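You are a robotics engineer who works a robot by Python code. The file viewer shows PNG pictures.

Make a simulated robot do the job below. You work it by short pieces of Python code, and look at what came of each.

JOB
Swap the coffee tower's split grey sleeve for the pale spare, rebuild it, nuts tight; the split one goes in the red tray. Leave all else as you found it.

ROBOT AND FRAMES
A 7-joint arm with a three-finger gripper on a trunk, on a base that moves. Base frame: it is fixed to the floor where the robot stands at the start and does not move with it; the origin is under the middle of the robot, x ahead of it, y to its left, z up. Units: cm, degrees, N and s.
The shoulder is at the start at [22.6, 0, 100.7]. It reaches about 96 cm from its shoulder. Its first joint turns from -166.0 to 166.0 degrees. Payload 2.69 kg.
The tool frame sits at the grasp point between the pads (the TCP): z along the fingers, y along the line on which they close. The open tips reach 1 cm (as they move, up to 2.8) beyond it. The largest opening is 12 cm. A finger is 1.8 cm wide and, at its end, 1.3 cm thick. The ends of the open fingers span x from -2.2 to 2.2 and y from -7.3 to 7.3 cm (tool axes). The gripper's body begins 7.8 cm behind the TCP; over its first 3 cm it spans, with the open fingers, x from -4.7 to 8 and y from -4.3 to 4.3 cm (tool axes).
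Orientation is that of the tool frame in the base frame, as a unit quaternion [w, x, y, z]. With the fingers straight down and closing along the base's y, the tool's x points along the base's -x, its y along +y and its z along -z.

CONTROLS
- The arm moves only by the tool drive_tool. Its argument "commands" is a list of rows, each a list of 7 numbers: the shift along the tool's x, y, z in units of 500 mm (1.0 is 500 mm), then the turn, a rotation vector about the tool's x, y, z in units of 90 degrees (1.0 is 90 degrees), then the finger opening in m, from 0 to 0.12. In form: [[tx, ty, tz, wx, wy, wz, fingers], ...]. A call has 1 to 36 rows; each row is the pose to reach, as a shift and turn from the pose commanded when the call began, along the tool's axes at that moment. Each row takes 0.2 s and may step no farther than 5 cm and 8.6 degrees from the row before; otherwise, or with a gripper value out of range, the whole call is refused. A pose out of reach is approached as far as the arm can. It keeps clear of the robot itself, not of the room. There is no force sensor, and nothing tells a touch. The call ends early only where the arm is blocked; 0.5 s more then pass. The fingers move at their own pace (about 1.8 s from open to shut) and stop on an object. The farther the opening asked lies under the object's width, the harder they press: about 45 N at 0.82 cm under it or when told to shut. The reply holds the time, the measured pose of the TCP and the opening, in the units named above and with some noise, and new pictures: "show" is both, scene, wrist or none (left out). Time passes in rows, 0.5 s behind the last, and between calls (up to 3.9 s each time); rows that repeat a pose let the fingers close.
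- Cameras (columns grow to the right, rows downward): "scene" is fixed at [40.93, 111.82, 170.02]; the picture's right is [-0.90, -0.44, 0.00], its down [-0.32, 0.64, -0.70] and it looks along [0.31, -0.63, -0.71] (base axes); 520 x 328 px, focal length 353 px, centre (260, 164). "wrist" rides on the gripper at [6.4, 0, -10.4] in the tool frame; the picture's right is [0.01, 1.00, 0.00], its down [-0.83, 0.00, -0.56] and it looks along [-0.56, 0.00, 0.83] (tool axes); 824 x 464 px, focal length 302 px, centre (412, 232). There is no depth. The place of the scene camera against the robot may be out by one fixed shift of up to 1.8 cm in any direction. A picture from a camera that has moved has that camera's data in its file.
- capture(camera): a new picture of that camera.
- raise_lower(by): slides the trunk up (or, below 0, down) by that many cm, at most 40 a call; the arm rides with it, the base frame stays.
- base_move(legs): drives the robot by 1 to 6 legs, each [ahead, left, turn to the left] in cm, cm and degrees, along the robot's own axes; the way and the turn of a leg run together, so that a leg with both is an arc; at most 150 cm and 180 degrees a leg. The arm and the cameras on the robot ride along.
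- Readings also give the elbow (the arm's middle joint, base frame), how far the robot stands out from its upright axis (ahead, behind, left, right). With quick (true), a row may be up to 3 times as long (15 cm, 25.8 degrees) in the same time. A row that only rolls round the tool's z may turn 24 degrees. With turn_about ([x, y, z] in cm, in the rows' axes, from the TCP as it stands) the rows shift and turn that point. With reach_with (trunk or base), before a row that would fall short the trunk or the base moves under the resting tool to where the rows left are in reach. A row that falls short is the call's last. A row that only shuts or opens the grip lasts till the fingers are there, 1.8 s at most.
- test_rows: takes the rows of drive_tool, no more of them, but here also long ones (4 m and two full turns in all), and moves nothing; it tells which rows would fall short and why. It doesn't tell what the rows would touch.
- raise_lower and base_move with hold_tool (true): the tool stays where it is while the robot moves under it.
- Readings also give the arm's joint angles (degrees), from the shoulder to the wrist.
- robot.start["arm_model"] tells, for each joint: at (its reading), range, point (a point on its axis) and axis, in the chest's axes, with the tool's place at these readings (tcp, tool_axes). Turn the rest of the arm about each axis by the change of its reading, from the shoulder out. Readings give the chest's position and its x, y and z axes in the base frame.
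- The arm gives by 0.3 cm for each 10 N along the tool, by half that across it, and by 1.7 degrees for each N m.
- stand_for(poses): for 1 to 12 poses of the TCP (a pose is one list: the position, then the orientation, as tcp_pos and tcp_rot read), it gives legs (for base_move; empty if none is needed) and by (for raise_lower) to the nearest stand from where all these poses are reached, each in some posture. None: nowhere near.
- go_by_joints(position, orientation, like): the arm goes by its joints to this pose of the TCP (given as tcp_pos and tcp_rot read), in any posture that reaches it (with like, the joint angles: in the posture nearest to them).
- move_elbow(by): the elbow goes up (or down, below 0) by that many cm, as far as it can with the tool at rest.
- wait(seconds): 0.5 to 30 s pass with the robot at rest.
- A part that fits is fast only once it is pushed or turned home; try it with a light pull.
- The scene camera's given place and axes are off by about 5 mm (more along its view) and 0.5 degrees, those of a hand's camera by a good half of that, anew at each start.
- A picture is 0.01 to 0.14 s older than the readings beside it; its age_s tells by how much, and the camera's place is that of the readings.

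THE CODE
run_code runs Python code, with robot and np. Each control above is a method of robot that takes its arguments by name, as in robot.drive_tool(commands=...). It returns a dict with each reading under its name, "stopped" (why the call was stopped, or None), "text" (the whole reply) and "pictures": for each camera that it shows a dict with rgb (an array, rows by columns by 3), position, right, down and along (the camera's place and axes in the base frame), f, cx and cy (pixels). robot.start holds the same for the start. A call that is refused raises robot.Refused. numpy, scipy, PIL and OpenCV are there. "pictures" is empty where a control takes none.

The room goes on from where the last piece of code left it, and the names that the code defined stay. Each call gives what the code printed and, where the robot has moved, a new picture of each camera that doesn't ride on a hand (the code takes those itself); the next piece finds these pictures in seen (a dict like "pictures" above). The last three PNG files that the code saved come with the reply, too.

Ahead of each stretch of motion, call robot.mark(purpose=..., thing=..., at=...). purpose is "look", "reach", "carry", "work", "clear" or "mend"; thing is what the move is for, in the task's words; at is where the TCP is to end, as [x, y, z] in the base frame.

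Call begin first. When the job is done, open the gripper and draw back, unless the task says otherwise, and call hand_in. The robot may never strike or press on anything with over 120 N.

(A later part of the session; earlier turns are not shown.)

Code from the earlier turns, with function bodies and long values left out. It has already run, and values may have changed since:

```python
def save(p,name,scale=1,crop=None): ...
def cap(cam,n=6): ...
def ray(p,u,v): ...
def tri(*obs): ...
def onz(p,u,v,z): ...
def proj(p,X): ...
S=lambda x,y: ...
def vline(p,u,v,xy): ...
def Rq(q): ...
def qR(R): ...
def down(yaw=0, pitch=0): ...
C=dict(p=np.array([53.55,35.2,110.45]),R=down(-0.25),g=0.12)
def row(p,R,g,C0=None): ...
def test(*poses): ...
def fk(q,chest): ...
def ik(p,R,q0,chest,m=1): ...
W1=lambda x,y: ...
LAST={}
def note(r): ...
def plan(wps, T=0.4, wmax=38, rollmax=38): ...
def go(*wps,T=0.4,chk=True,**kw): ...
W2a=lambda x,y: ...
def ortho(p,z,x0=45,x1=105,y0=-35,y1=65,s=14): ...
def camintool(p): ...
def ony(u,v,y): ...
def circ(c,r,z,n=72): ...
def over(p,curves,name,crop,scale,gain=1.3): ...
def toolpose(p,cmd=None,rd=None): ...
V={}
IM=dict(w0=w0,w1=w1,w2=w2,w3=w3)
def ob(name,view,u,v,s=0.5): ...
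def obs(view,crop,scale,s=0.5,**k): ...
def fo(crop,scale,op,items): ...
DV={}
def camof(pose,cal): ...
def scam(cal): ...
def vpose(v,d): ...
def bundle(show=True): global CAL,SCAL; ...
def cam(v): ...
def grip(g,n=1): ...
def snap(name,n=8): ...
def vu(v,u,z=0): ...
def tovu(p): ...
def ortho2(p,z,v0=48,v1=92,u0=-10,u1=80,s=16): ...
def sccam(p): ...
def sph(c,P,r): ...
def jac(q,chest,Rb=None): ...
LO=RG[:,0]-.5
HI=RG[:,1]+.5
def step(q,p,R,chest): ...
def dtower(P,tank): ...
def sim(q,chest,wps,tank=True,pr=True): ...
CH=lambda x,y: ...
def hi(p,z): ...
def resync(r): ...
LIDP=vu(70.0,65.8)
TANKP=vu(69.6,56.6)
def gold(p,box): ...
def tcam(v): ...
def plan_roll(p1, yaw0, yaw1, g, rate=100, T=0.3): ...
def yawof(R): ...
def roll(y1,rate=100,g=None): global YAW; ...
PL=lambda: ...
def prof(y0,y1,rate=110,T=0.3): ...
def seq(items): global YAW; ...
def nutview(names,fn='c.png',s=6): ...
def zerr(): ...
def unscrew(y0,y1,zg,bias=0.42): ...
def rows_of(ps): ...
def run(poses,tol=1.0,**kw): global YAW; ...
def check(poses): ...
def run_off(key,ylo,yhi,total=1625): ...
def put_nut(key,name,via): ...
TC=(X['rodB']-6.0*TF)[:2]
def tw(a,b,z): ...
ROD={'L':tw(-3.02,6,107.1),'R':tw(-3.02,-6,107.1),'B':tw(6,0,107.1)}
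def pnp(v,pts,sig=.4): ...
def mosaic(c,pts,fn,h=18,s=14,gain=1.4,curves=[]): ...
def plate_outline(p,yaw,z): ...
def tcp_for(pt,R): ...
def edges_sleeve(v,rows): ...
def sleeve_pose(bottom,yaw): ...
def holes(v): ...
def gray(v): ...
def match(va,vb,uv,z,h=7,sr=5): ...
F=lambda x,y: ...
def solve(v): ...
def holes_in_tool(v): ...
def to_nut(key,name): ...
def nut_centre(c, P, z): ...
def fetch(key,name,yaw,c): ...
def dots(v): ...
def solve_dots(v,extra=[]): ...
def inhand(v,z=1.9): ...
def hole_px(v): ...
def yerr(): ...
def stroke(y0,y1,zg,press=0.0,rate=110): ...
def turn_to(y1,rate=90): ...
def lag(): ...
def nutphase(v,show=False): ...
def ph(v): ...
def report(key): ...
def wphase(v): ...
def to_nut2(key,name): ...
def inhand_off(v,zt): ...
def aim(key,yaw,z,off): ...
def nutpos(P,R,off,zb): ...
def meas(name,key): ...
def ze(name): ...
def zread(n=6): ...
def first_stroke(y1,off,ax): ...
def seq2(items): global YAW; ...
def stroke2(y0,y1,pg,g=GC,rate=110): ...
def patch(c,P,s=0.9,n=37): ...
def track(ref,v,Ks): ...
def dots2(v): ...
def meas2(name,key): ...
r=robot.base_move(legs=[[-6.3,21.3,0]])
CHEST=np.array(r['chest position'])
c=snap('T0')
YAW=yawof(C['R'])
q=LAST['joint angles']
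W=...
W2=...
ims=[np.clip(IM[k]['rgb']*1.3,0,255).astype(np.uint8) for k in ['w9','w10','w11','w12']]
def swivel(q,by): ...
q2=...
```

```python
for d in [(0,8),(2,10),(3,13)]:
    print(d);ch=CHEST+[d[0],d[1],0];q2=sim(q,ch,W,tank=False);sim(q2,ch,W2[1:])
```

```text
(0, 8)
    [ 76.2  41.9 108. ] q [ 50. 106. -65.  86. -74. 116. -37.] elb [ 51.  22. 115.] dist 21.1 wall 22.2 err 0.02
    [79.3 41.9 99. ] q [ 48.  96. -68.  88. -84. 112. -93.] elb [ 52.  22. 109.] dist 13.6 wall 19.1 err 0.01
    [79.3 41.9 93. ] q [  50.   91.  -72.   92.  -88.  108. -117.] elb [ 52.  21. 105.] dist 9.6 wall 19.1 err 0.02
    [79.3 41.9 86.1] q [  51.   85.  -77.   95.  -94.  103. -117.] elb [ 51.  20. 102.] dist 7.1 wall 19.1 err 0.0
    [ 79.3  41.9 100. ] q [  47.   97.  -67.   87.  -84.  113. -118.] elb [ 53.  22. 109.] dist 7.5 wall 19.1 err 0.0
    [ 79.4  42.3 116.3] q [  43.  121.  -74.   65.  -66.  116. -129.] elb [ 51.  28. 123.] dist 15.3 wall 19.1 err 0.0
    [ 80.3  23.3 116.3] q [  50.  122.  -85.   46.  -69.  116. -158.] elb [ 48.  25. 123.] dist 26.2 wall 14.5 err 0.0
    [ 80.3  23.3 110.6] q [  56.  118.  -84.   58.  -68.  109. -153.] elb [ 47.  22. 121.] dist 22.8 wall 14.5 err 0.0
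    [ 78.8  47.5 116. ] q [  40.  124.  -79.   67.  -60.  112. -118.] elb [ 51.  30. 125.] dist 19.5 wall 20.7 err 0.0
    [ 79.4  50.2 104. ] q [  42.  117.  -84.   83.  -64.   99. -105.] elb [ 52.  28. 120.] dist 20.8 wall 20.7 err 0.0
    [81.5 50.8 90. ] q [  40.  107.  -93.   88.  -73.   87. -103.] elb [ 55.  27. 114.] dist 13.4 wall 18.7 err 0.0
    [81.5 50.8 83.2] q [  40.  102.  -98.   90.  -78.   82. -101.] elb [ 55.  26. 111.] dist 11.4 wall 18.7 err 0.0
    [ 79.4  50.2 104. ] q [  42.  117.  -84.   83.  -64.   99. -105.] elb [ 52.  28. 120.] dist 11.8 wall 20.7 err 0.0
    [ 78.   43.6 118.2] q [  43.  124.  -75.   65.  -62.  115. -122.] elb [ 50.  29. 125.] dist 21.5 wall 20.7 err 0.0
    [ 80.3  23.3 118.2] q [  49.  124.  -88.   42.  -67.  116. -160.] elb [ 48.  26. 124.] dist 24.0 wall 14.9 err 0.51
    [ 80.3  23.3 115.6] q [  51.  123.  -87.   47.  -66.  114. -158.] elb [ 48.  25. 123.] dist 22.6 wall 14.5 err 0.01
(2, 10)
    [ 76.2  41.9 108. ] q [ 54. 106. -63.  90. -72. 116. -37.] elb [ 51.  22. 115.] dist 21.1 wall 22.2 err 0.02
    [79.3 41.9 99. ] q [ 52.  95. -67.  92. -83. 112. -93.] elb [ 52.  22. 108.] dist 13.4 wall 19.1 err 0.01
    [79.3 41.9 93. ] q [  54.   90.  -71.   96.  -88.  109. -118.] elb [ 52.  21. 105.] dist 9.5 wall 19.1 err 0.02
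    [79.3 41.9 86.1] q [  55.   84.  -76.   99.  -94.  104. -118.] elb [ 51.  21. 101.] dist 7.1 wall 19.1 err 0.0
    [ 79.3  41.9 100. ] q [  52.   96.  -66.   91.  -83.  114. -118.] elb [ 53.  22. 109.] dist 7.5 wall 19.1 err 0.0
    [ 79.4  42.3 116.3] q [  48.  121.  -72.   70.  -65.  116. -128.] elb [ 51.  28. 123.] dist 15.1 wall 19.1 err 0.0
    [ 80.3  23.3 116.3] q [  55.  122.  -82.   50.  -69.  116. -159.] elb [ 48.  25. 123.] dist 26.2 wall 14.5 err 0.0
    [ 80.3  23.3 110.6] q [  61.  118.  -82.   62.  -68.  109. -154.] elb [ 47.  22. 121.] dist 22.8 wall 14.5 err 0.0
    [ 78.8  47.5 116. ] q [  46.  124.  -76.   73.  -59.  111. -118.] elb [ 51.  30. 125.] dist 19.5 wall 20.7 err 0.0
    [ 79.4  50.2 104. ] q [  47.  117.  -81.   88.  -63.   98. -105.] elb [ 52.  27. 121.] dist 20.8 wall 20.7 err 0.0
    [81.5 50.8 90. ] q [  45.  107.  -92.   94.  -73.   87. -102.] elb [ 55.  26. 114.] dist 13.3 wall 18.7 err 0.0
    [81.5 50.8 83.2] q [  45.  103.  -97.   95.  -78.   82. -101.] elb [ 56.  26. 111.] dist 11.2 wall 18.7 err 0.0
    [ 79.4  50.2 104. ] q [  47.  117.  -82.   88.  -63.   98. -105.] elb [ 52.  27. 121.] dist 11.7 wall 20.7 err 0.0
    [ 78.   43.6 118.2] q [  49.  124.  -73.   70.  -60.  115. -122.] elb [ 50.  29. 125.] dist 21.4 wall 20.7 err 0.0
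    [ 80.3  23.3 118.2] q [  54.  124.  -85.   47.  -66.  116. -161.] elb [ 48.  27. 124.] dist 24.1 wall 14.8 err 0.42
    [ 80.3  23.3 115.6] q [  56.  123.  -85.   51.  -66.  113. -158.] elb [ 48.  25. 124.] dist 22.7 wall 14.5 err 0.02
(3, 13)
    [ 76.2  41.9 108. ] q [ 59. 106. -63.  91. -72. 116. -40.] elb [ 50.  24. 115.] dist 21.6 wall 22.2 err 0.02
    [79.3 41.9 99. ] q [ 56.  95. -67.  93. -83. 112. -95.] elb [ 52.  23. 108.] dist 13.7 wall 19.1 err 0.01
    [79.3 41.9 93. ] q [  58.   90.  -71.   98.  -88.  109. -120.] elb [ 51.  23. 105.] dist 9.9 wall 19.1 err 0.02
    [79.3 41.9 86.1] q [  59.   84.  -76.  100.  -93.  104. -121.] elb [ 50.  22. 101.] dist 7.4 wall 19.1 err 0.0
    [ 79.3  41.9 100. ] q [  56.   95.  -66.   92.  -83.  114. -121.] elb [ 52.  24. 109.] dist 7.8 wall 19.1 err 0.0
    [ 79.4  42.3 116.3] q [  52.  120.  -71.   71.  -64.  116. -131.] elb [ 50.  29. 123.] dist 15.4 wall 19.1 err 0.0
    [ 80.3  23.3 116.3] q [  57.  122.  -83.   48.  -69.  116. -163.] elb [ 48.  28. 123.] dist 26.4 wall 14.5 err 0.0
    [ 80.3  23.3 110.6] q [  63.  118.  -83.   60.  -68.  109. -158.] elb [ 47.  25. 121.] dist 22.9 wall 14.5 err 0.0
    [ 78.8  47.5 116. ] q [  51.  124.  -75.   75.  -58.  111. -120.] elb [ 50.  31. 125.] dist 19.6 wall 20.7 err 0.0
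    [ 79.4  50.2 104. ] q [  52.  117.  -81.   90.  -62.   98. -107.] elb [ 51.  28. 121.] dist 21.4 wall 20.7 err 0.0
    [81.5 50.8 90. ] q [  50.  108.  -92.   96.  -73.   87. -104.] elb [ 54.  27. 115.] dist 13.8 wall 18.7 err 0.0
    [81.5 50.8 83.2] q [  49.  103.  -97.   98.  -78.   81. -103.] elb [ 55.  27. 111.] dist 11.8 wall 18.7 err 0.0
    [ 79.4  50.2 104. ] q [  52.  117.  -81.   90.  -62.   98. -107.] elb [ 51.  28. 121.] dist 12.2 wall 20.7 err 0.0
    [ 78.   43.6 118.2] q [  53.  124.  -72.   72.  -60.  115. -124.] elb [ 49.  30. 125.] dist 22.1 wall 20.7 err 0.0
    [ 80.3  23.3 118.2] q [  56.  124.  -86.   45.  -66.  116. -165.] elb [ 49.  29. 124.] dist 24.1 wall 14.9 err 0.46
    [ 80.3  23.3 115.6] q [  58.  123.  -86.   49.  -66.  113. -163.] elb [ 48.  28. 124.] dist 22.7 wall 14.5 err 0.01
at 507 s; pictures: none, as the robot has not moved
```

```python
for zt in (115,117):
    W=[(hi(TANKP,zt),down(-115)),(hi(TANKP,99),down(-40)),(hi(TANKP,93),down(-19.5)),(hi(TANKP,86.1),down(-19.5))]
    print(zt);q2=sim(q,CHEST,W,tank=False)
qq=sim(q,CHEST,[(hi(TANKP,113),down(-115)),(hi(TANKP,99),down(-40)),(hi(TANKP,93),down(-19.5))],tank=False)
for by in (6,10):
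    q2=swivel(qq,by);print(by,q2.round());q3=sim(q2,CHEST,[(hi(TANKP,86.1),down(-19.5)),(hi(TANKP,100),down(-19.5)),(hi(TANKP,116.3),down(-19.5)),(hi(TC,116.3),down(-19.5))],tank=False)
```

```text
115
    [ 79.3  41.9 115. ] q [ 35. 119. -72.  68. -68. 116. -23.] elb [ 53.  23. 122.] dist 24.4 wall 19.1 err 0.03
    [79.3 41.9 99. ] q [ 41. 100. -73.  88. -80. 107. -90.] elb [ 55.  18. 111.] dist 13.4 wall 19.1 err 0.03
    [79.3 41.9 93. ] q [  42.   95.  -76.   92.  -85.  104. -109.] elb [ 55.  17. 108.] dist 9.1 wall 19.1 err 0.0
    [79.3 41.9 86.1] q [  43.   90.  -81.   95.  -90.   99. -109.] elb [ 55.  16. 104.] dist 6.1 wall 19.1 err 0.0
117
    [ 79.3  41.9 117. ] q [ 34. 122. -75.  64. -65. 116. -26.] elb [ 53.  24. 124.] dist 25.3 wall 19.1 err 0.03
    [79.3 41.9 99. ] q [ 42. 102. -75.  88. -78. 105. -90.] elb [ 54.  18. 112.] dist 13.8 wall 19.1 err 0.0
    [79.3 41.9 93. ] q [  43.   97.  -78.   92.  -83.  102. -109.] elb [ 55.  17. 109.] dist 9.4 wall 19.1 err 0.0
    [79.3 41.9 86.1] q [  44.   92.  -83.   95.  -88.   97. -109.] elb [ 54.  16. 105.] dist 6.2 wall 19.1 err 0.0
    [ 79.3  41.9 113. ] q [ 36. 115. -70.  71. -71. 116. -21.] elb [ 54.  22. 120.] dist 22.5 wall 19.1 err 0.03
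    [79.3 41.9 99. ] q [ 40.  99. -71.  88. -82. 109. -89.] elb [ 55.  18. 110.] dist 13.0 wall 19.1 err 0.02
    [79.3 41.9 93. ] q [  42.   93.  -74.   92.  -86.  106. -109.] elb [ 55.  17. 107.] dist 8.9 wall 19.1 err 0.0
6 [  44.  104.  -85.   92.  -76.   95. -111.]
    [79.3 41.9 86.1] q [  44.   99.  -90.   95.  -81.   89. -110.] elb [ 54.  16. 109.] dist 6.5 wall 19.1 err 0.0
    [ 79.3  41.9 100. ] q [  43.  109.  -80.   87.  -71.  100. -113.] elb [ 53.  18. 116.] dist 7.3 wall 19.1 err 0.0
    [ 79.3  41.9 116.3] q [  35.  121.  -75.   65.  -65.  115. -121.] elb [ 53.  24. 123.] dist 17.0 wall 19.1 err 0.0
    [ 80.3  23.3 116.3] q [  49.  122.  -79.   56.  -68.  116. -145.] elb [ 49.  18. 123.] dist 25.5 wall 14.5 err 0.0
10 [  44.  111.  -91.   92.  -69.   88. -113.]
    [79.3 41.9 86.1] q [  44.  107.  -97.   95.  -74.   82. -111.] elb [ 53.  17. 114.] dist 6.9 wall 19.1 err 0.0
    [ 79.3  41.9 100. ] q [  43.  116.  -87.   87.  -64.   94. -115.] elb [ 52.  19. 120.] dist 7.9 wall 19.1 err 0.0
    [ 79.3  41.9 116.3] q [  36.  124.  -79.   65.  -61.  112. -122.] elb [ 52.  24. 125.] dist 18.1 wall 19.1 err 0.0
    [ 80.3  23.3 116.3] q [  49.  122.  -79.   56.  -67.  115. -145.] elb [ 49.  18. 123.] dist 25.6 wall 14.5 err 0.0
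at 507 s; pictures: none, as the robot has not moved
```

```python
go(dict(p=hi(TANKP,114.5),R=down(-118),w=42,v=14,g=0.06),dict(p=hi(TANKP,99),R=down(-42),w=42,v=14,g=0.097),dict(p=hi(TANKP,91.96),R=down(-19.5),w=42,v=10))
c=snap('T1');print(V['T1'][0],V['w14'][0])
ims=[np.clip(IM[k]['rgb']*1.3,0,255).astype(np.uint8) for k in ['T1','w14']]
save(np.hstack(ims),'a.png',1)
s=robot.capture(camera='scene')['pictures']['scene'];save(s['rgb'][20:220,190:430],'b.png',4)
sim(LAST['joint angles'],CHEST,[(hi(TANKP,86.1),down(-19.5))],tank=False)
```

```text
t 512.1 stop None tcp [79.33, 41.81, 91.96] err [-0.01 -0.05  0.  ] [0. 0. 0.] grip 9.71 q [42.7, 98.4, -80.5, 93.1, -81.0, 98.9, -109.3] elb [54.15, 16.4, 109.69] trunk 0.0
[79.30605747 41.81521468 91.98224465] [79.34077498 41.86383654 91.95806548]
    [79.3 41.9 86.1] q [  44.   94.  -85.   95.  -86.   95. -109.] elb [ 54.  16. 107.] dist 6.3 wall 19.1 err 0.03
at 512 s; pictures: scene, a.png, b.png
```

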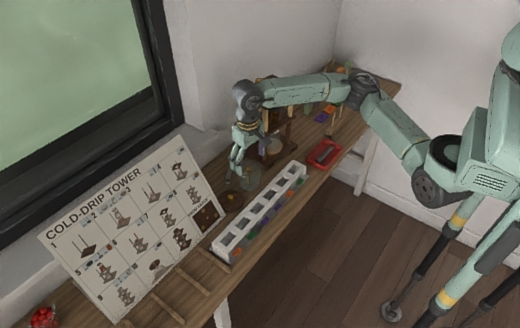

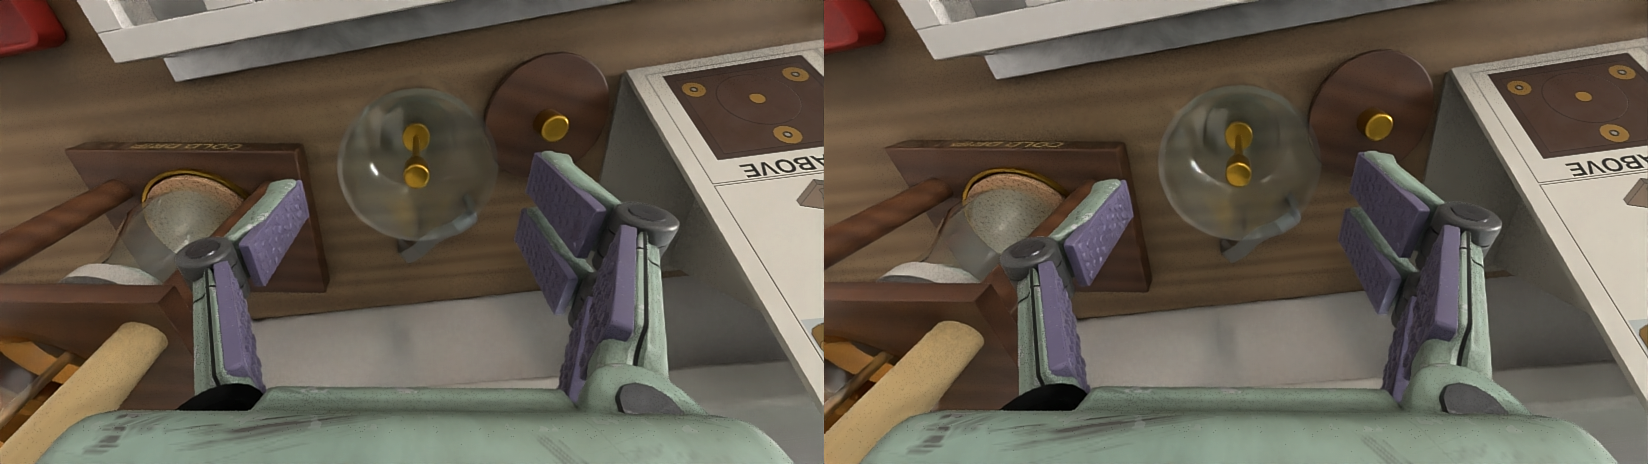

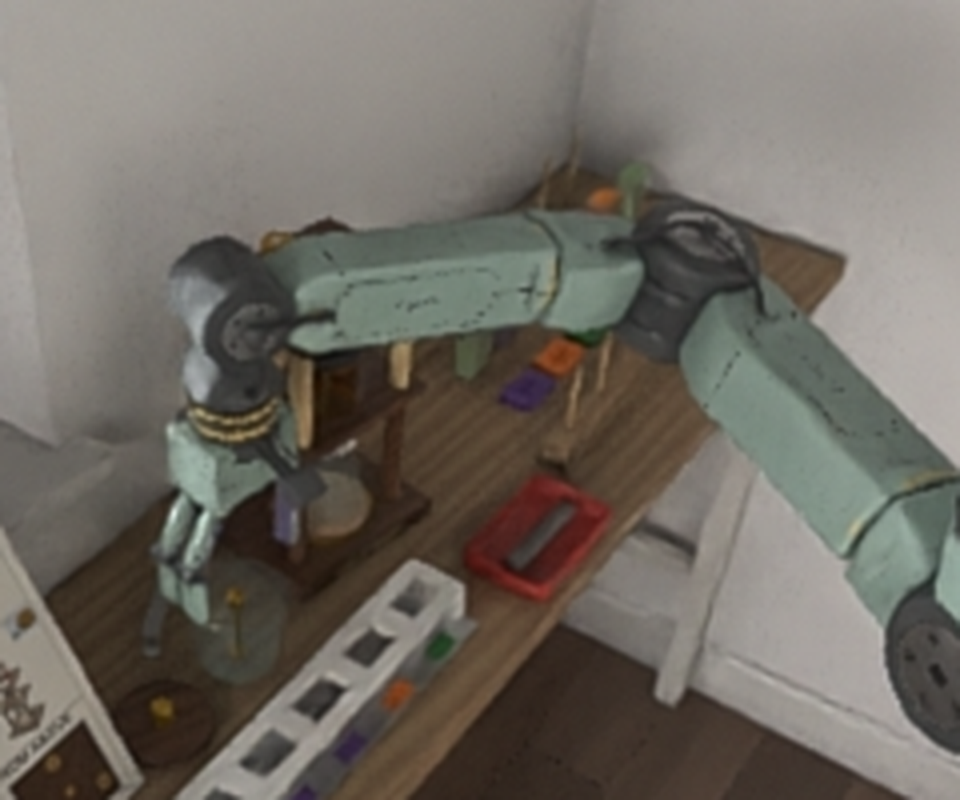

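```python
c=cam('T1');c0=cam('w14')
def blob(c,u,v,h=14):
    a=c['rgb'][v-h:v+h,u-h:u+h].astype(float);y=a[...,0]-a[...,2];w=(y>0.6*y.max())*1.;ys,xs=np.indices(w.shape);return u-h+(w*xs).sum()/w.sum()+.5,v-h+(w*ys).sum()/w.sum()+.5
d=onz(c,*blob(c,416,177),87.5)-onz(c0,*blob(c0,415,175),87.5);print('tank shift',d)
go(dict(p=hi(TANKP+np.clip(d,-.15,.15),86.1),v=5));snap('T2')
grip(0.080);snap('T3');print(LAST['grip_width'])
assert 8.2<LAST['grip_width']<8.7
robot.mark(purpose='carry',thing='tank',at=list(hi(TC,110.6)))
go(dict(p=hi(C['p'],90.46),v=5));snap('T4')
ims=[np.clip(IM[k]['rgb'][80:340,270:560]*1.4,0,255).astype(np.uint8) for k in ['T3','T4','w11']]
save(np.hstack(ims),'a.png',2)
```

```text
tank shift [0.15 0.07 0.  ]
t 514.0 stop None tcp [79.44, 41.89, 86.17] err [-0.05 -0.04  0.07] [0. 0. 0.] grip 9.71 q [43.1, 94.2, -85.0, 95.1, -85.3, 94.6, -108.8] elb [54.28, 15.86, 106.55] trunk 0.0
t 515.1 stop None tcp [79.59, 41.91, 86.23] err [ 0.1  -0.02  0.13] [0. 0. 0.] grip 8.44 q [43.0, 94.2, -85.1, 94.9, -85.3, 94.6, -108.9] elb [54.36, 16.15, 106.7] trunk 0.0
8.44
t 516.8 stop None tcp [79.4, 42.03, 90.5] err [-0.09  0.1   0.04] [0. 0. 0.] grip 8.44 q [42.5, 97.5, -81.9, 93.3, -81.9, 97.7, -109.2] elb [54.61, 16.57, 109.07] trunk 0.0
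at 517 s; pictures: scene, a.png
```

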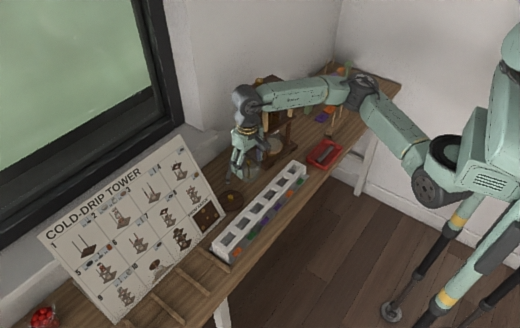

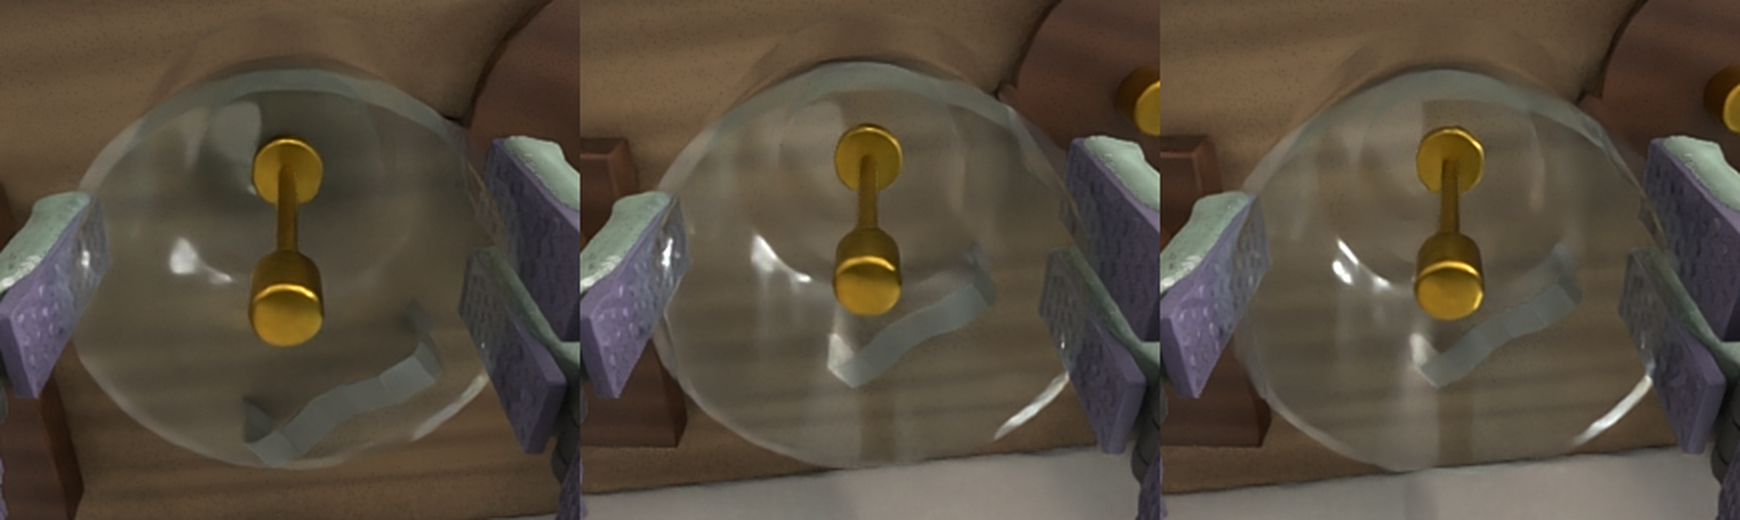

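```python
go(dict(p=hi(vu(69.6,57),110),v=16),dict(p=hi(vu(69.6,56.6),116.6),v=14),dict(p=hi(TC,116.8),v=12),dict(p=hi(TC,113.3),v=5))
c=snap('T5',12);print(V['T5'][0]-C['p'])
over(c,[circ(TC,3,105.5),circ(ROD['L'],1.38,107.0),circ(ROD['R'],1.38,107.0),circ(ROD['B'],1.38,107.0)],'a.png',(200,30,630,330),3)
M=mosaic(c,[hi(ROD[k],107.14) for k in 'RLB'],'b.png',h=18,s=14,curves=[circ(ROD[k],.4,107.14) for k in 'RLB'])
ims=[np.clip(IM[k]['rgb'][110:270,360:470]*1.4,0,255).astype(np.uint8) for k in ['T5','w10','w9']]
save(np.hstack(ims),'c.png',4)
```

```text
t 521.5 stop None tcp [80.37, 23.25, 113.41] err [ 0.1  -0.03  0.11] [0. 0. 0.] grip 8.44 q [50.6, 119.1, -78.2, 61.9, -68.0, 112.8, -142.2] elb [48.23, 16.33, 121.97] trunk 0.0
[ 0.0706599  -0.00286484  0.02285227]
at 522 s; pictures: scene, a.png, b.png, c.png
```

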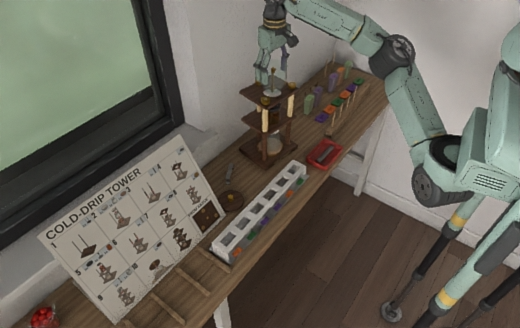

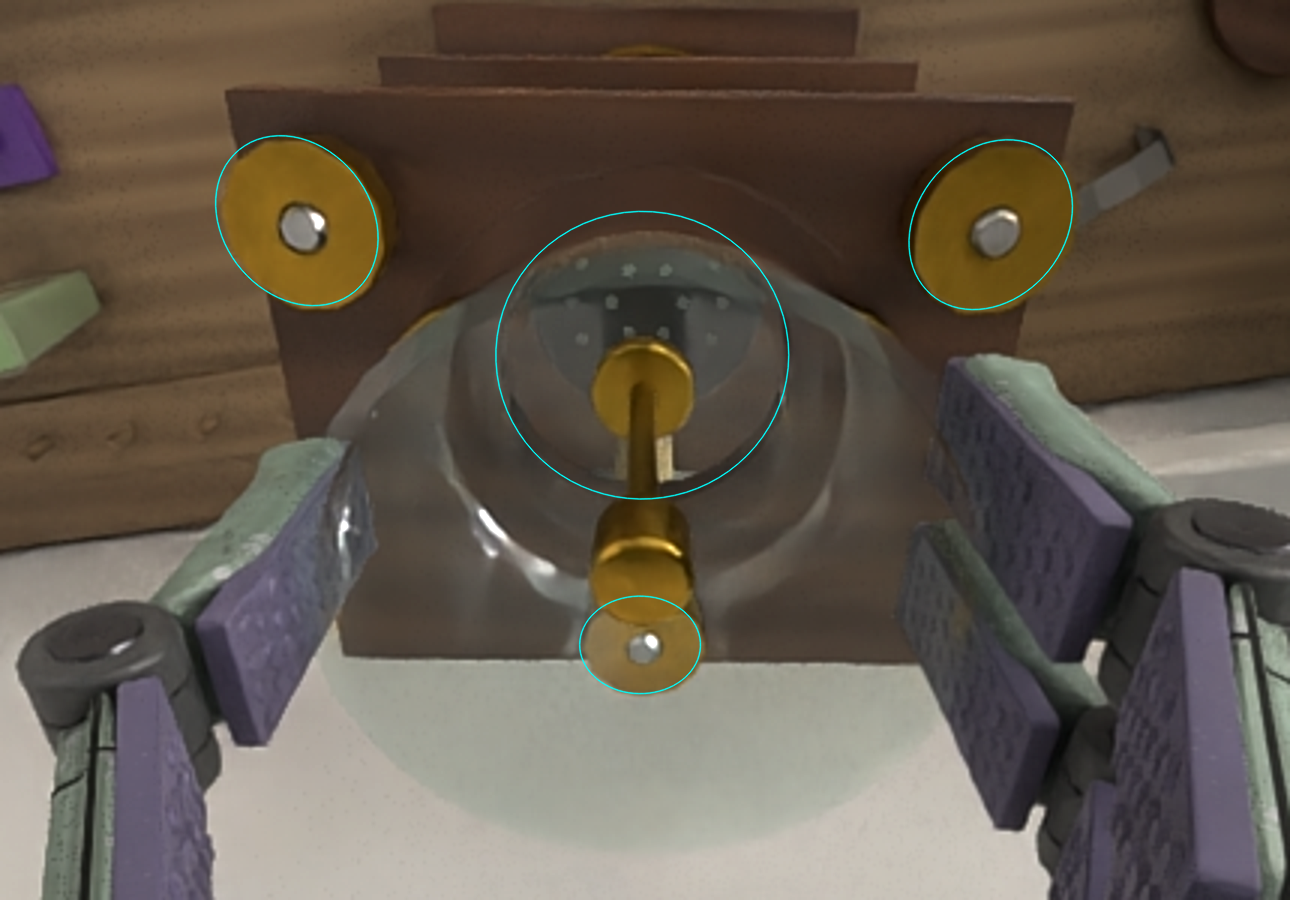

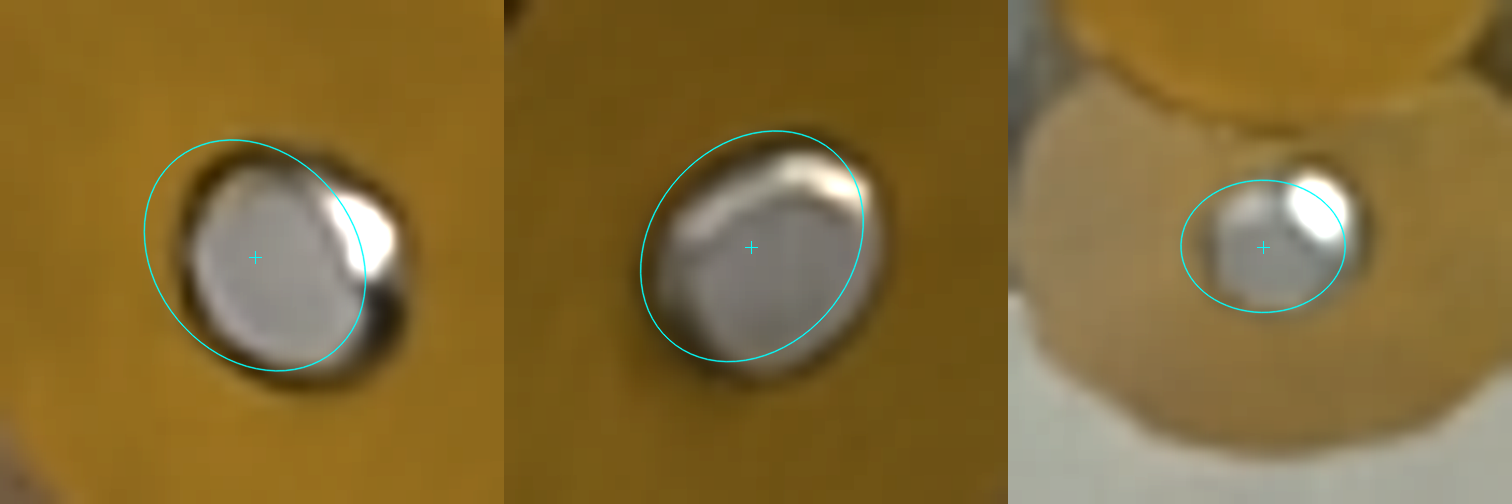

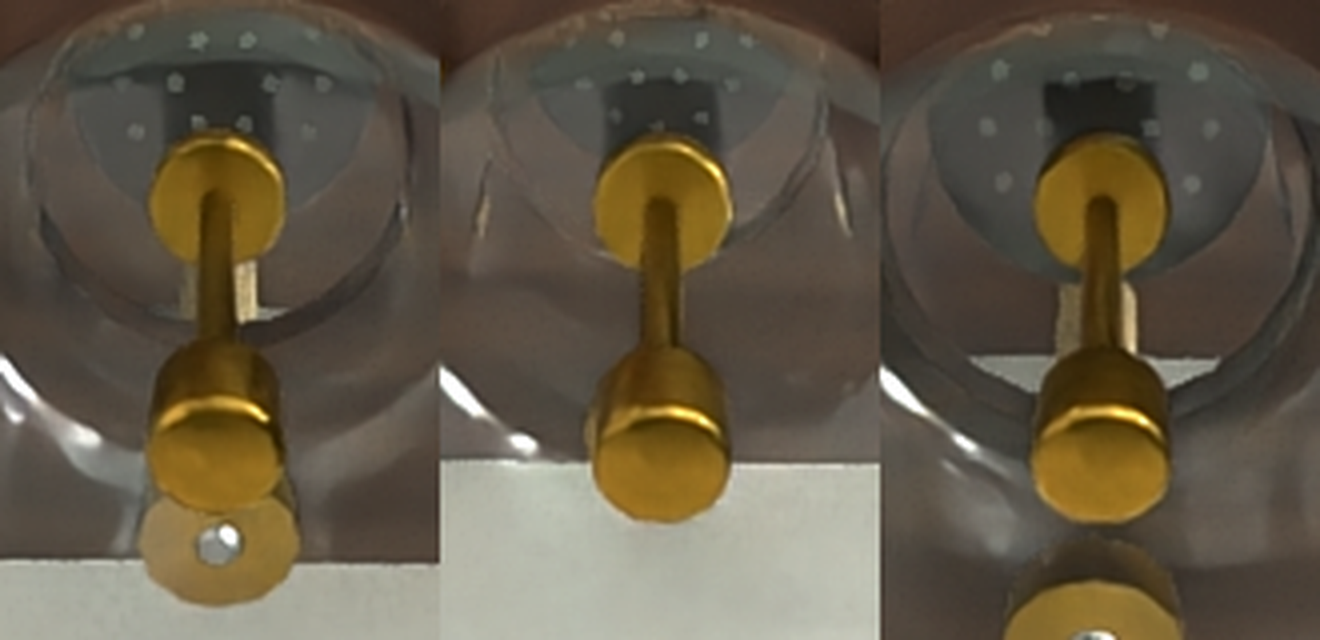

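```python
P,R=pnp('T5',[(hi(ROD['R'],107.14),M(0,277,275)),(hi(ROD['L'],107.14),M(1,778,282)),(hi(ROD['B'],107.14),M(2,1275,255))],.5)
print('w9',vpose('w9',DV.get('w9',np.zeros(6)))[0],'w9' in DV,TC)
tank=P+R.apply([0.07,-0.05,0]);e=(tank-hi(TC,0))[:2];print('tank',tank,'err',e)
xy=C['p'][:2]-e
go(dict(p=hi(xy,112.7),v=2),dict(p=hi(xy,111.7),v=2.5));snap('T6');print(zread(),V['T6'][0]-C['p'])
assert zread()<0.2
go(dict(p=hi(xy,110.58),v=2.5));snap('T7');print(zread(),V['T7'][0]-C['p'])
ims=[np.clip(IM[k]['rgb'][40:330,220:610]*1.4,0,255).astype(np.uint8) for k in ['T7','w9']]
save(np.hstack(ims),'a.png',2.2)
```

```text
T5 actual-cmd [-0.028 -0.051 -0.007] [-0.03 -0.02  0.14] res [ 0.2  0.  -0.4 -0.5  0.1  0.5]
w9 [ 80.26168334  23.30336441 110.58626806] True [80.27441201 23.27580349]
tank [ 80.16408643  23.20084684 113.29348707] err [-0.11032559 -0.07495664]
t 522.9 stop None tcp [80.5, 23.3, 111.73] err [ 0.12 -0.05  0.03] [-0.1  0.1  0. ] grip 8.44 q [51.4, 117.9, -78.4, 64.3, -68.3, 111.4, -141.2] elb [48.43, 15.64, 120.85] trunk 0.0
0.03894897988548962 [ 0.03279227 -0.04963002  0.02298299]
t 524.1 stop None tcp [80.41, 23.31, 110.75] err [ 0.03 -0.04  0.17] [-0.1  0.1  0. ] grip 8.44 q [52.4, 117.0, -78.4, 66.4, -68.4, 110.4, -140.4] elb [48.08, 14.99, 120.75] trunk 0.0
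0.06710671591048367 [ 0.01223554 -0.0748483   0.07903557]
at 524 s; pictures: scene, a.png
```

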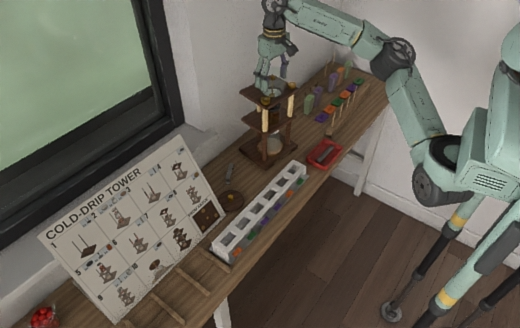

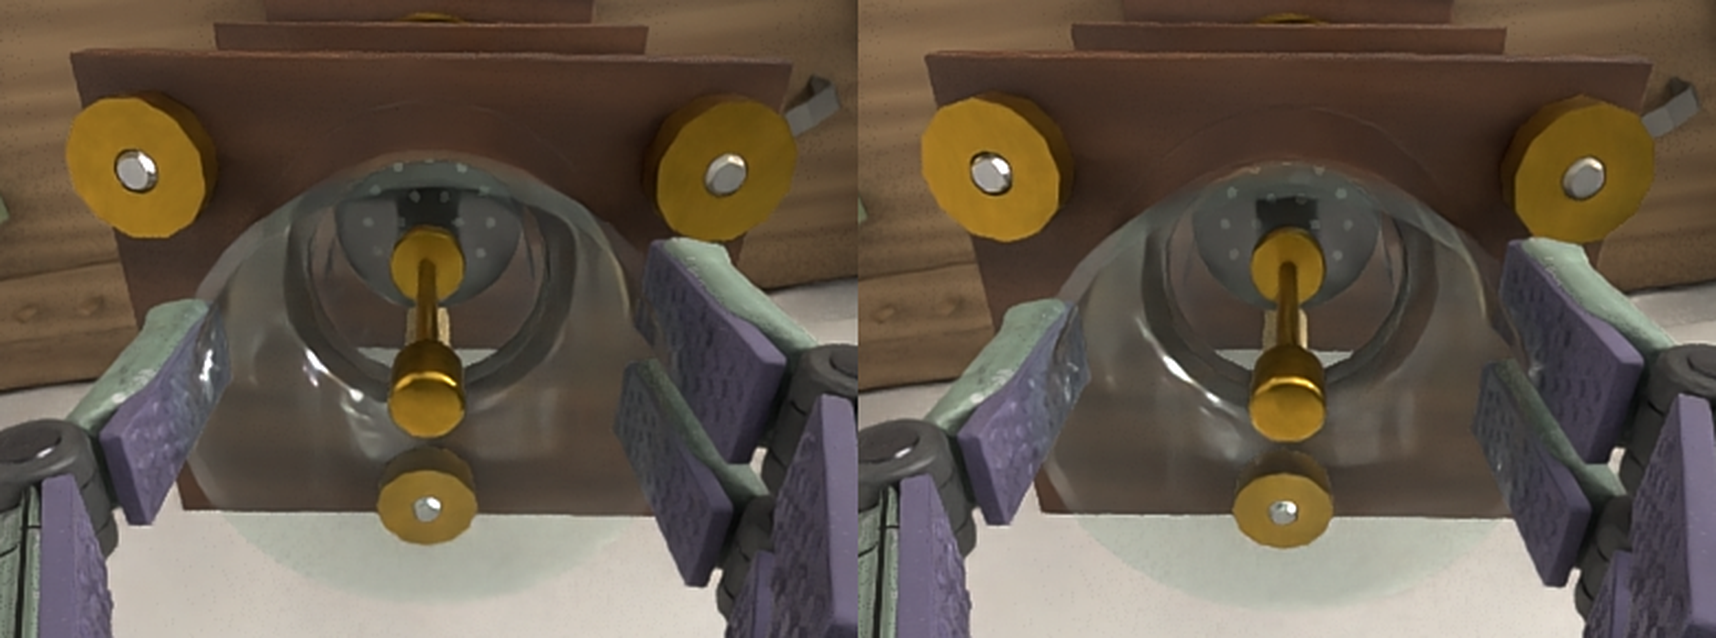

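```python
robot.mark(purpose='clear',thing='tank',at=list(hi(TC,115.3)))
grip(0.097)
go(dict(p=hi(C['p'],115.3),v=7));snap('T8');print(V['T8'][0],V['w8'][0])
ims=[np.clip(IM[k]['rgb'][40:330,220:610]*1.4,0,255).astype(np.uint8) for k in ['T8','w8']]
save(np.hstack(ims),'a.png',2.2)
ims=[np.clip(IM[k]['rgb']*1.3,0,255).astype(np.uint8) for k in ['w3','w4','w6','w7']]
save(np.vstack([np.hstack(ims[:2]),np.hstack(ims[2:])]),'b.png',1)
```

```text
t 524.9 stop None tcp [80.41, 23.31, 110.75] err [ 0.03 -0.04  0.17] [0. 0. 0.] grip 9.68 q [52.4, 117.0, -78.4, 66.4, -68.4, 110.4, -140.4] elb [48.08, 14.99, 120.75] trunk 0.0
t 526.6 stop None tcp [80.27, 23.38, 115.36] err [-0.11  0.03  0.06] [0. 0. 0.] grip 9.68 q [48.6, 120.6, -78.0, 57.8, -68.3, 115.1, -143.8] elb [48.65, 17.29, 122.32] trunk 0.0
[ 80.30183379  23.36025311 115.33378728] [ 80.40194061  23.25449211 115.2324463 ]
at 527 s; pictures: scene, a.png, b.png
```

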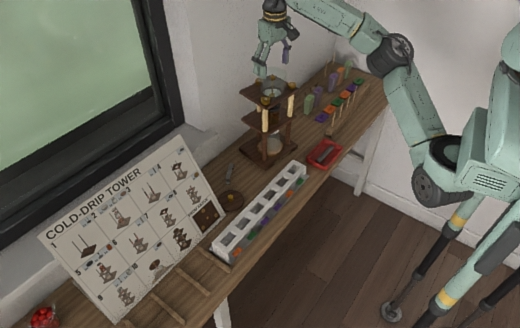

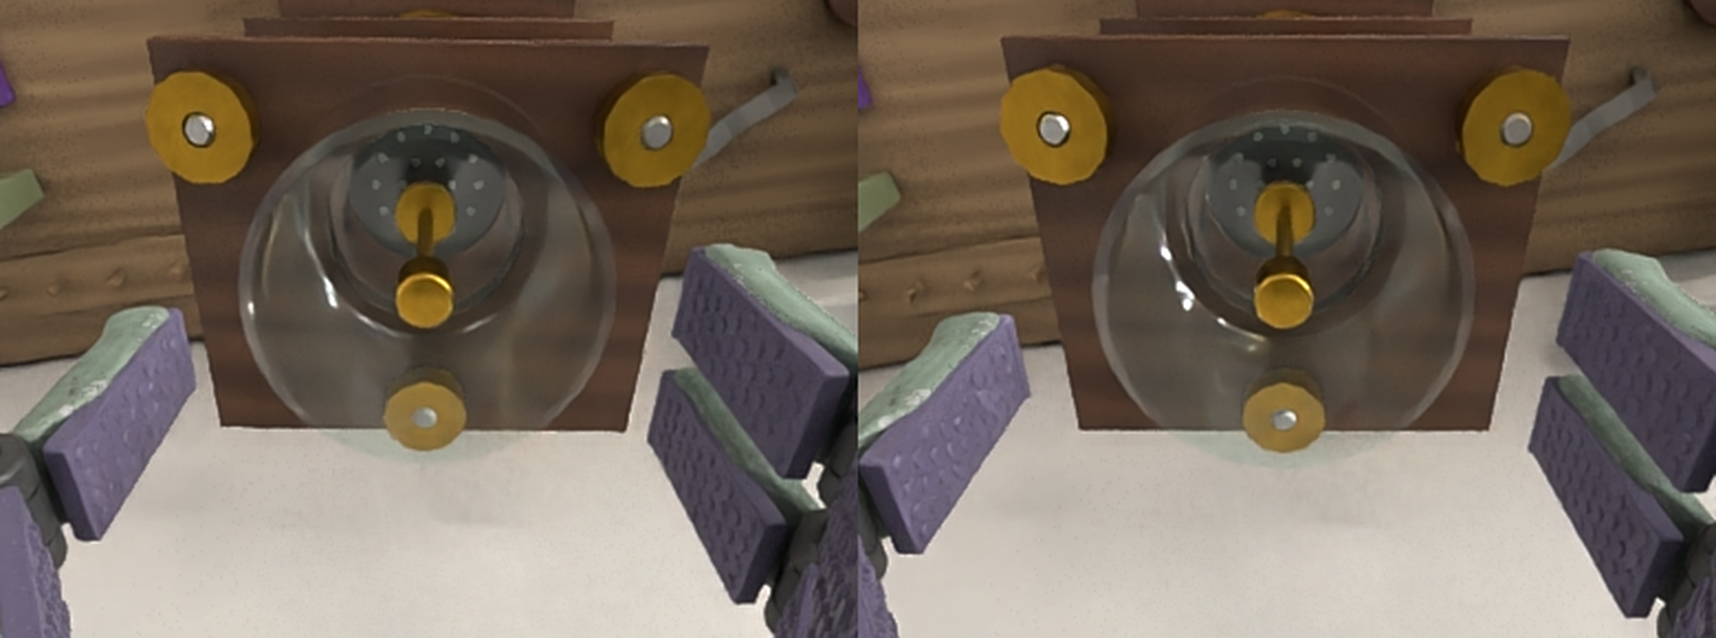

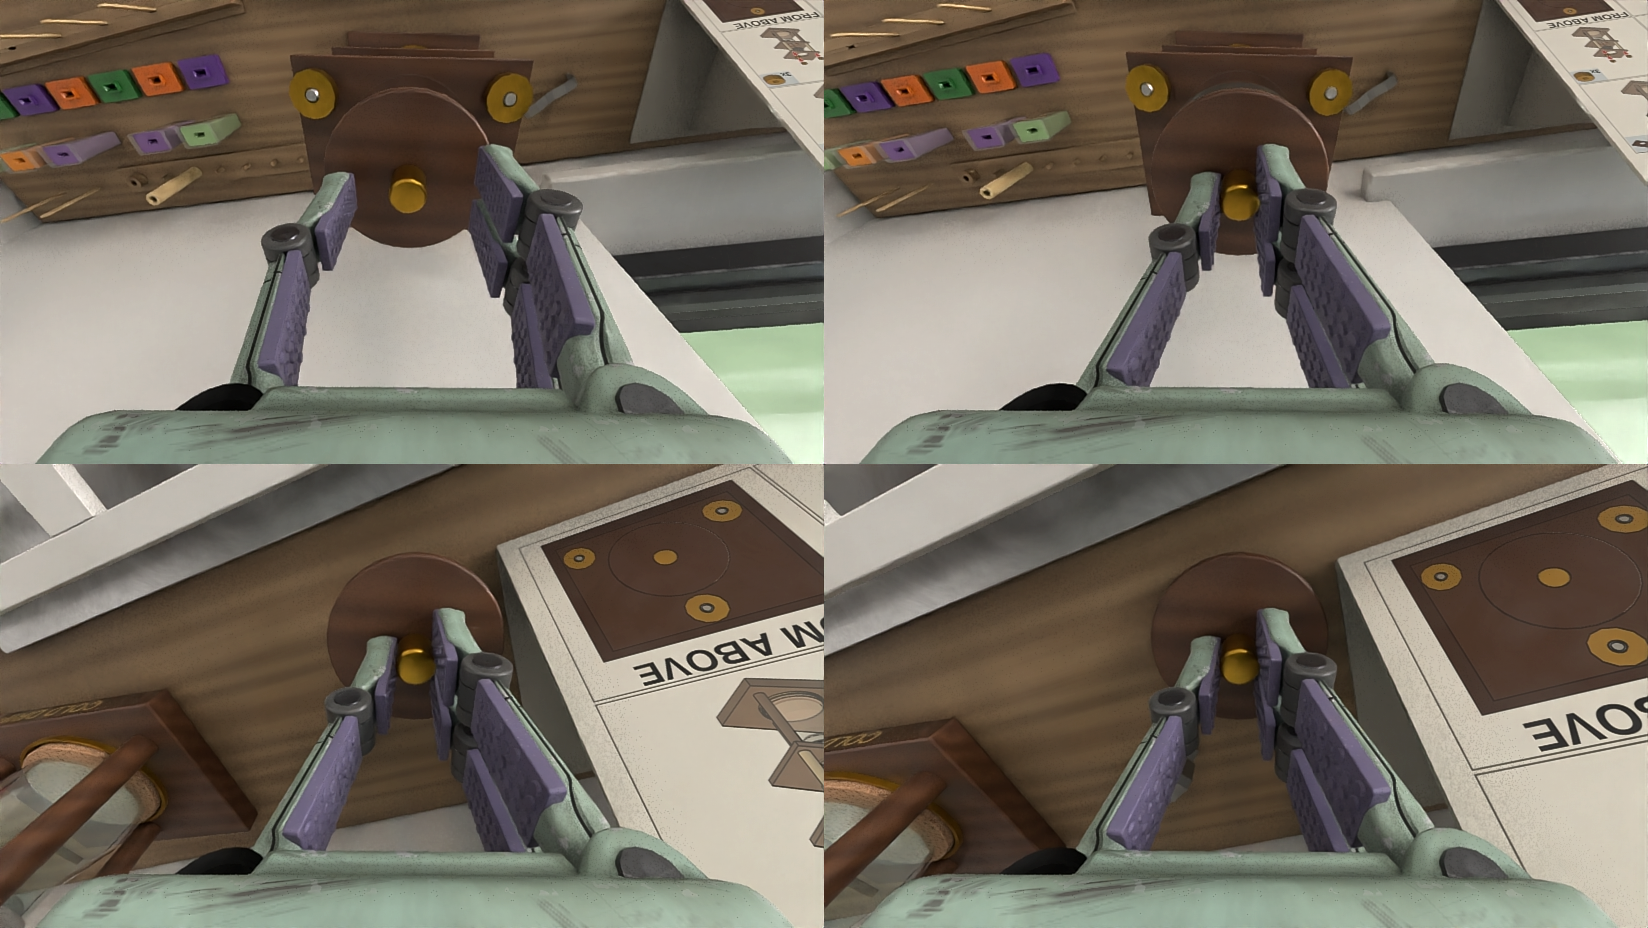

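```python
robot.mark(purpose='reach',thing='lid',at=list(hi(LIDP,83.15)))
go(dict(p=hi(vu(72,45),116.2),v=14,g=0.097),dict(p=hi(vu(68.5,58),115),R=down(-25),v=20,g=0.038),dict(p=hi(vu(68,64.8),104),R=down(-30),v=18),dict(p=hi(LIDP,91),v=14),dict(p=hi(LIDP,86.2),v=7))
c=snap('D0');print(V['D0'][0]-C['p'])
u,v=proj(c,hi(LIDP,81.9));kb=onz(c,*blob(c,int(u),int(v),22),81.4);print(kb,LIDP)
over(c,[circ(LIDP,.85,81.9),circ(LIDP,4.4,79.95)],'a.png',(250,20,600,300),3)
```

```text
t 531.0 stop None tcp [81.52, 50.75, 86.27] err [-0.02 -0.06  0.07] [-0.2  0.1 -0.1] grip 3.84 q [30.1, 101.5, -93.2, 86.6, -78.3, 87.7, -94.5] elb [57.91, 23.26, 110.82] trunk 0.0
[-0.04738683 -0.02936916  0.0120906 ]
[81.28 51.02 81.4 ] [81.53628239 50.80821444  0.        ]
at 531 s; pictures: scene, a.png
```

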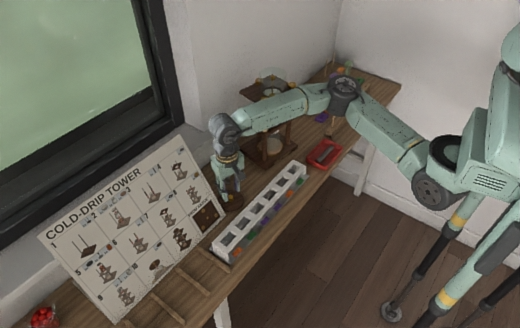

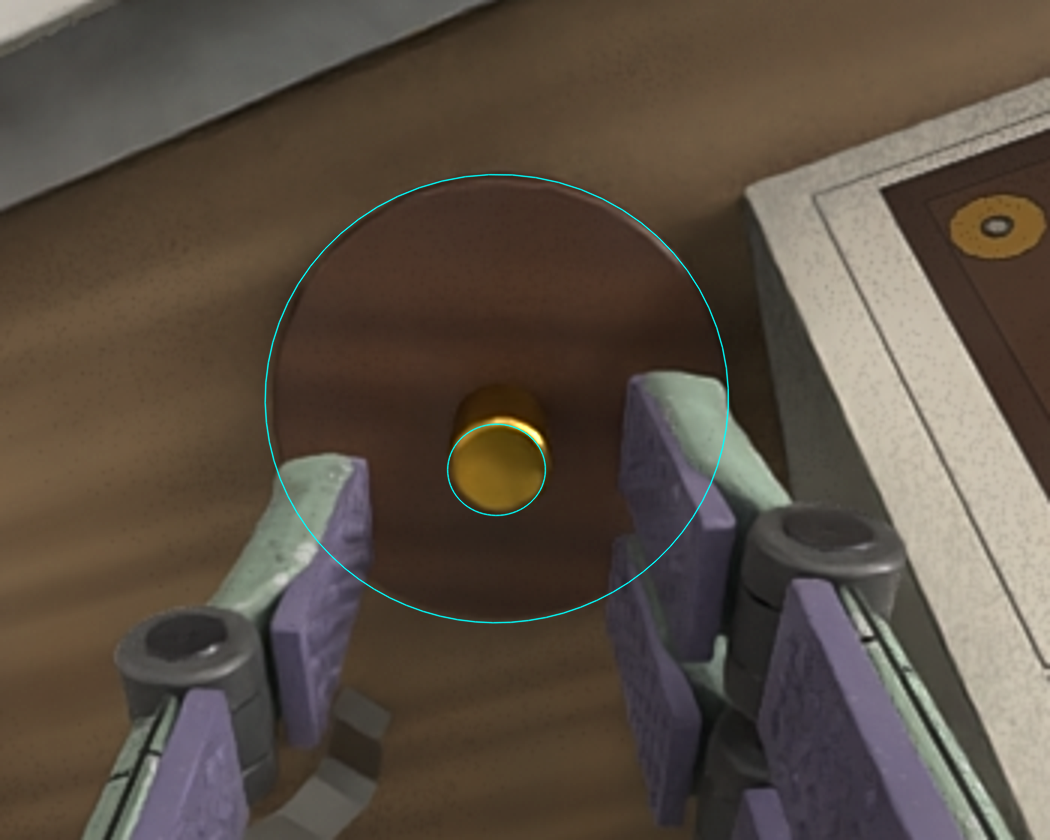

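```python
go(dict(p=hi(LIDP+[0.02,0.05,0],83.15),v=5,g=0.032))
grip(0.008);snap('D1');assert 1.55<LAST['grip_width']<1.9
robot.mark(purpose='carry',thing='lid',at=list(hi(TC,115.6)))
go(dict(p=hi(LIDP,89),v=9),dict(p=hi(vu(68,64.8),104),v=16),dict(p=hi(vu(68.5,57),117.7),R=down(-26),v=16),dict(p=hi(TC,117.7),R=down(-19.5),v=14),dict(p=hi(TC,116.9),v=3))
c=snap('D2',12);print(V['D2'][0]-C['p'])
M=mosaic(c,[hi(ROD[k],107.14) for k in 'RL'],'b.png',h=18,s=14,curves=[circ(ROD[k],.4,107.14) for k in 'RL'])
ims=[np.clip(IM[k]['rgb'][50:280,280:550]*1.5,0,255).astype(np.uint8) for k in ['D1','D2','w4']]
save(np.hstack(ims),'a.png',2.2)
```

```text
t 532.4 stop None tcp [81.46, 51.02, 83.37] err [-0.1   0.16  0.22] [-0.2  0.1 -0.1] grip 3.24 q [29.9, 99.3, -95.2, 87.2, -80.4, 85.4, -94.1] elb [58.59, 23.05, 109.05] trunk 0.0
t 533.4 stop None tcp [81.47, 51.02, 83.35] err [-0.09  0.16  0.2 ] [-0.2  0.1 -0.1] grip 1.7 q [29.9, 99.3, -95.2, 87.2, -80.4, 85.4, -94.1] elb [58.59, 23.05, 109.05] trunk 0.0
would fall short: row 21 (row 21: joint 2, 6 at its end (1 is at the shoulder); short by 1.8 cm and 1.0 degrees; another posture of the arm reaches the last pose; with reach_with the robot looks for a place from which the rows are in reach)
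Traceback (most recent call last):
  File "code133", line 4, in <module>
    go(dict(p=hi(LIDP,89),v=9),dict(p=hi(vu(68,64.8),104),v=16),dict(p=hi(vu(68.5,57),117.7),R=down(-26),v=16),dict(p=hi(TC,117.7),R=down(-19.5),v=14),dict(p=hi(TC,116.9),v=3))
    ~~^^^^^^^^^^^^^^^^^^^^^^^^^^^^^^^^^^^^^^^^^^^^^^^^^^^^^^^^^^^^^^^^^^^^^^^^^^^^^^^^^^^^^^^^^^^^^^^^^^^^^^^^^^^^^^^^^^^^^^^^^^^^^^^^^^^^^^^^^^^^^^^^^^^^^^^^^^^^^^^^^^^^^^^^^^
  File "code8", line 45, in go
    if 'would fall short: row' in t: print(t);raise RuntimeError('not reachable')
                                              ^^^^^^^^^^^^^^^^^^^^^^^^^^^^^^^^^^^
RuntimeError: not reachable
at 533 s; pictures: scene
```

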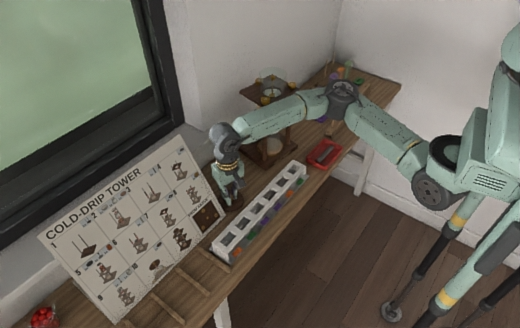

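```python
def trial(wps):
    ps=plan(wps,0.4);t=check(ps);print(len(ps),t[:200])
    import re
    m=re.search(r'row (\d+)',t)
    if 'would fall short: row' in t: i=int(m.group(1))-1;print('   at',ps[i][0].round(1),round(yawof(ps[i][1])))
    return ps
head=[dict(p=hi(LIDP,89),v=9),dict(p=hi(vu(68,64.8),104),v=16)]
for zc in (117.7,117.2,116.9):
    trial(head+[dict(p=hi(vu(68.5,57),zc),R=down(-26),v=16),dict(p=hi(TC,zc),R=down(-19.5),v=14),dict(p=hi(TC,116.7),v=3)])
print(V['D1'][0])
sim(LAST['joint angles'],CHEST,[(hi(LIDP,89),down(-30)),(hi(vu(68,64.8),104),down(-30)),(hi(vu(68.5,57),117.7),down(-26)),(hi(vu(71,48),117.7),down(-22)),(hi(TC,117.7),down(-19.5))])
```

```text
24 would fall short: row 21 (row 21: joint 2, 6 at its end (1 is at the shoulder); short by 1.1 cm and 1.0 degrees; another posture of the arm reaches the last pose; with reach_with the robot looks for a
   at [ 80.1  24.5 117.6] -20
23 every row is in reach
23 every row is in reach
[81.55680167 50.89739613 83.22597903]
    [81.5 50.8 89. ] q [ 31. 103. -91.  86. -77.  90. -95.] elb [ 58.  23. 112.] dist 9.9 wall 18.7 err 0.0
    [ 79.4  50.2 104. ] q [ 31. 114. -82.  80. -67. 102. -97.] elb [ 56.  24. 119.] dist 11.6 wall 20.7 err 0.0
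    [ 78.3  42.5 117.7] q [  35.  123.  -75.   65.  -63.  116. -113.] elb [ 52.  24. 124.] dist 18.5 wall 20.2 err 0.0
    [ 79.   33.2 117.7] q [  44.  124.  -76.   63.  -64.  116. -129.] elb [ 50.  20. 124.] dist 24.0 wall 17.7 err 0.0
    [ 80.3  23.3 117.7] q [  47.  124.  -82.   53.  -65.  116. -147.] elb [ 49.  19. 124.] dist 23.9 wall 14.5 err 0.0
at 533 s; pictures: scene
```

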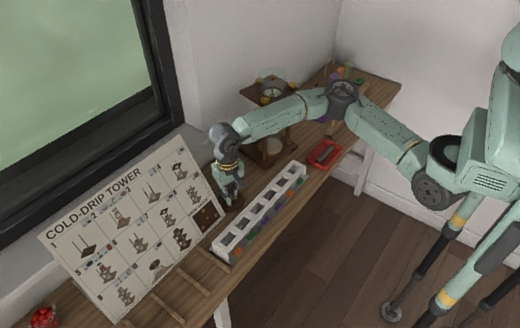

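```python
zc=117.1
go(*(head+[dict(p=hi(vu(68.5,57),zc),R=down(-26),v=16),dict(p=hi(TC,zc),R=down(-19.5),v=11),dict(p=hi(TC,116.7),v=3)]))
c=snap('D2',12);print(V['D2'][0]-C['p'])
M=mosaic(c,[hi(ROD[k],107.14) for k in 'RL'],'b.png',h=18,s=14,curves=[circ(ROD[k],.4,107.14) for k in 'RL'])
ims=[np.clip(IM[k]['rgb'][50:280,280:550]*1.5,0,255).astype(np.uint8) for k in ['D1','D2','w4']]
save(np.hstack(ims),'a.png',2.2)
```

```text
t 538.9 stop None tcp [80.24, 23.17, 116.78] err [-0.03 -0.11  0.08] [ 0.1 -0.1 -0.2] grip 1.7 q [47.9, 123.1, -80.7, 54.9, -65.8, 115.0, -145.7] elb [48.49, 18.31, 124.01] trunk 0.0
[-0.02044945 -0.14268837  0.06670505]
at 539 s; pictures: scene, b.png, a.png
```

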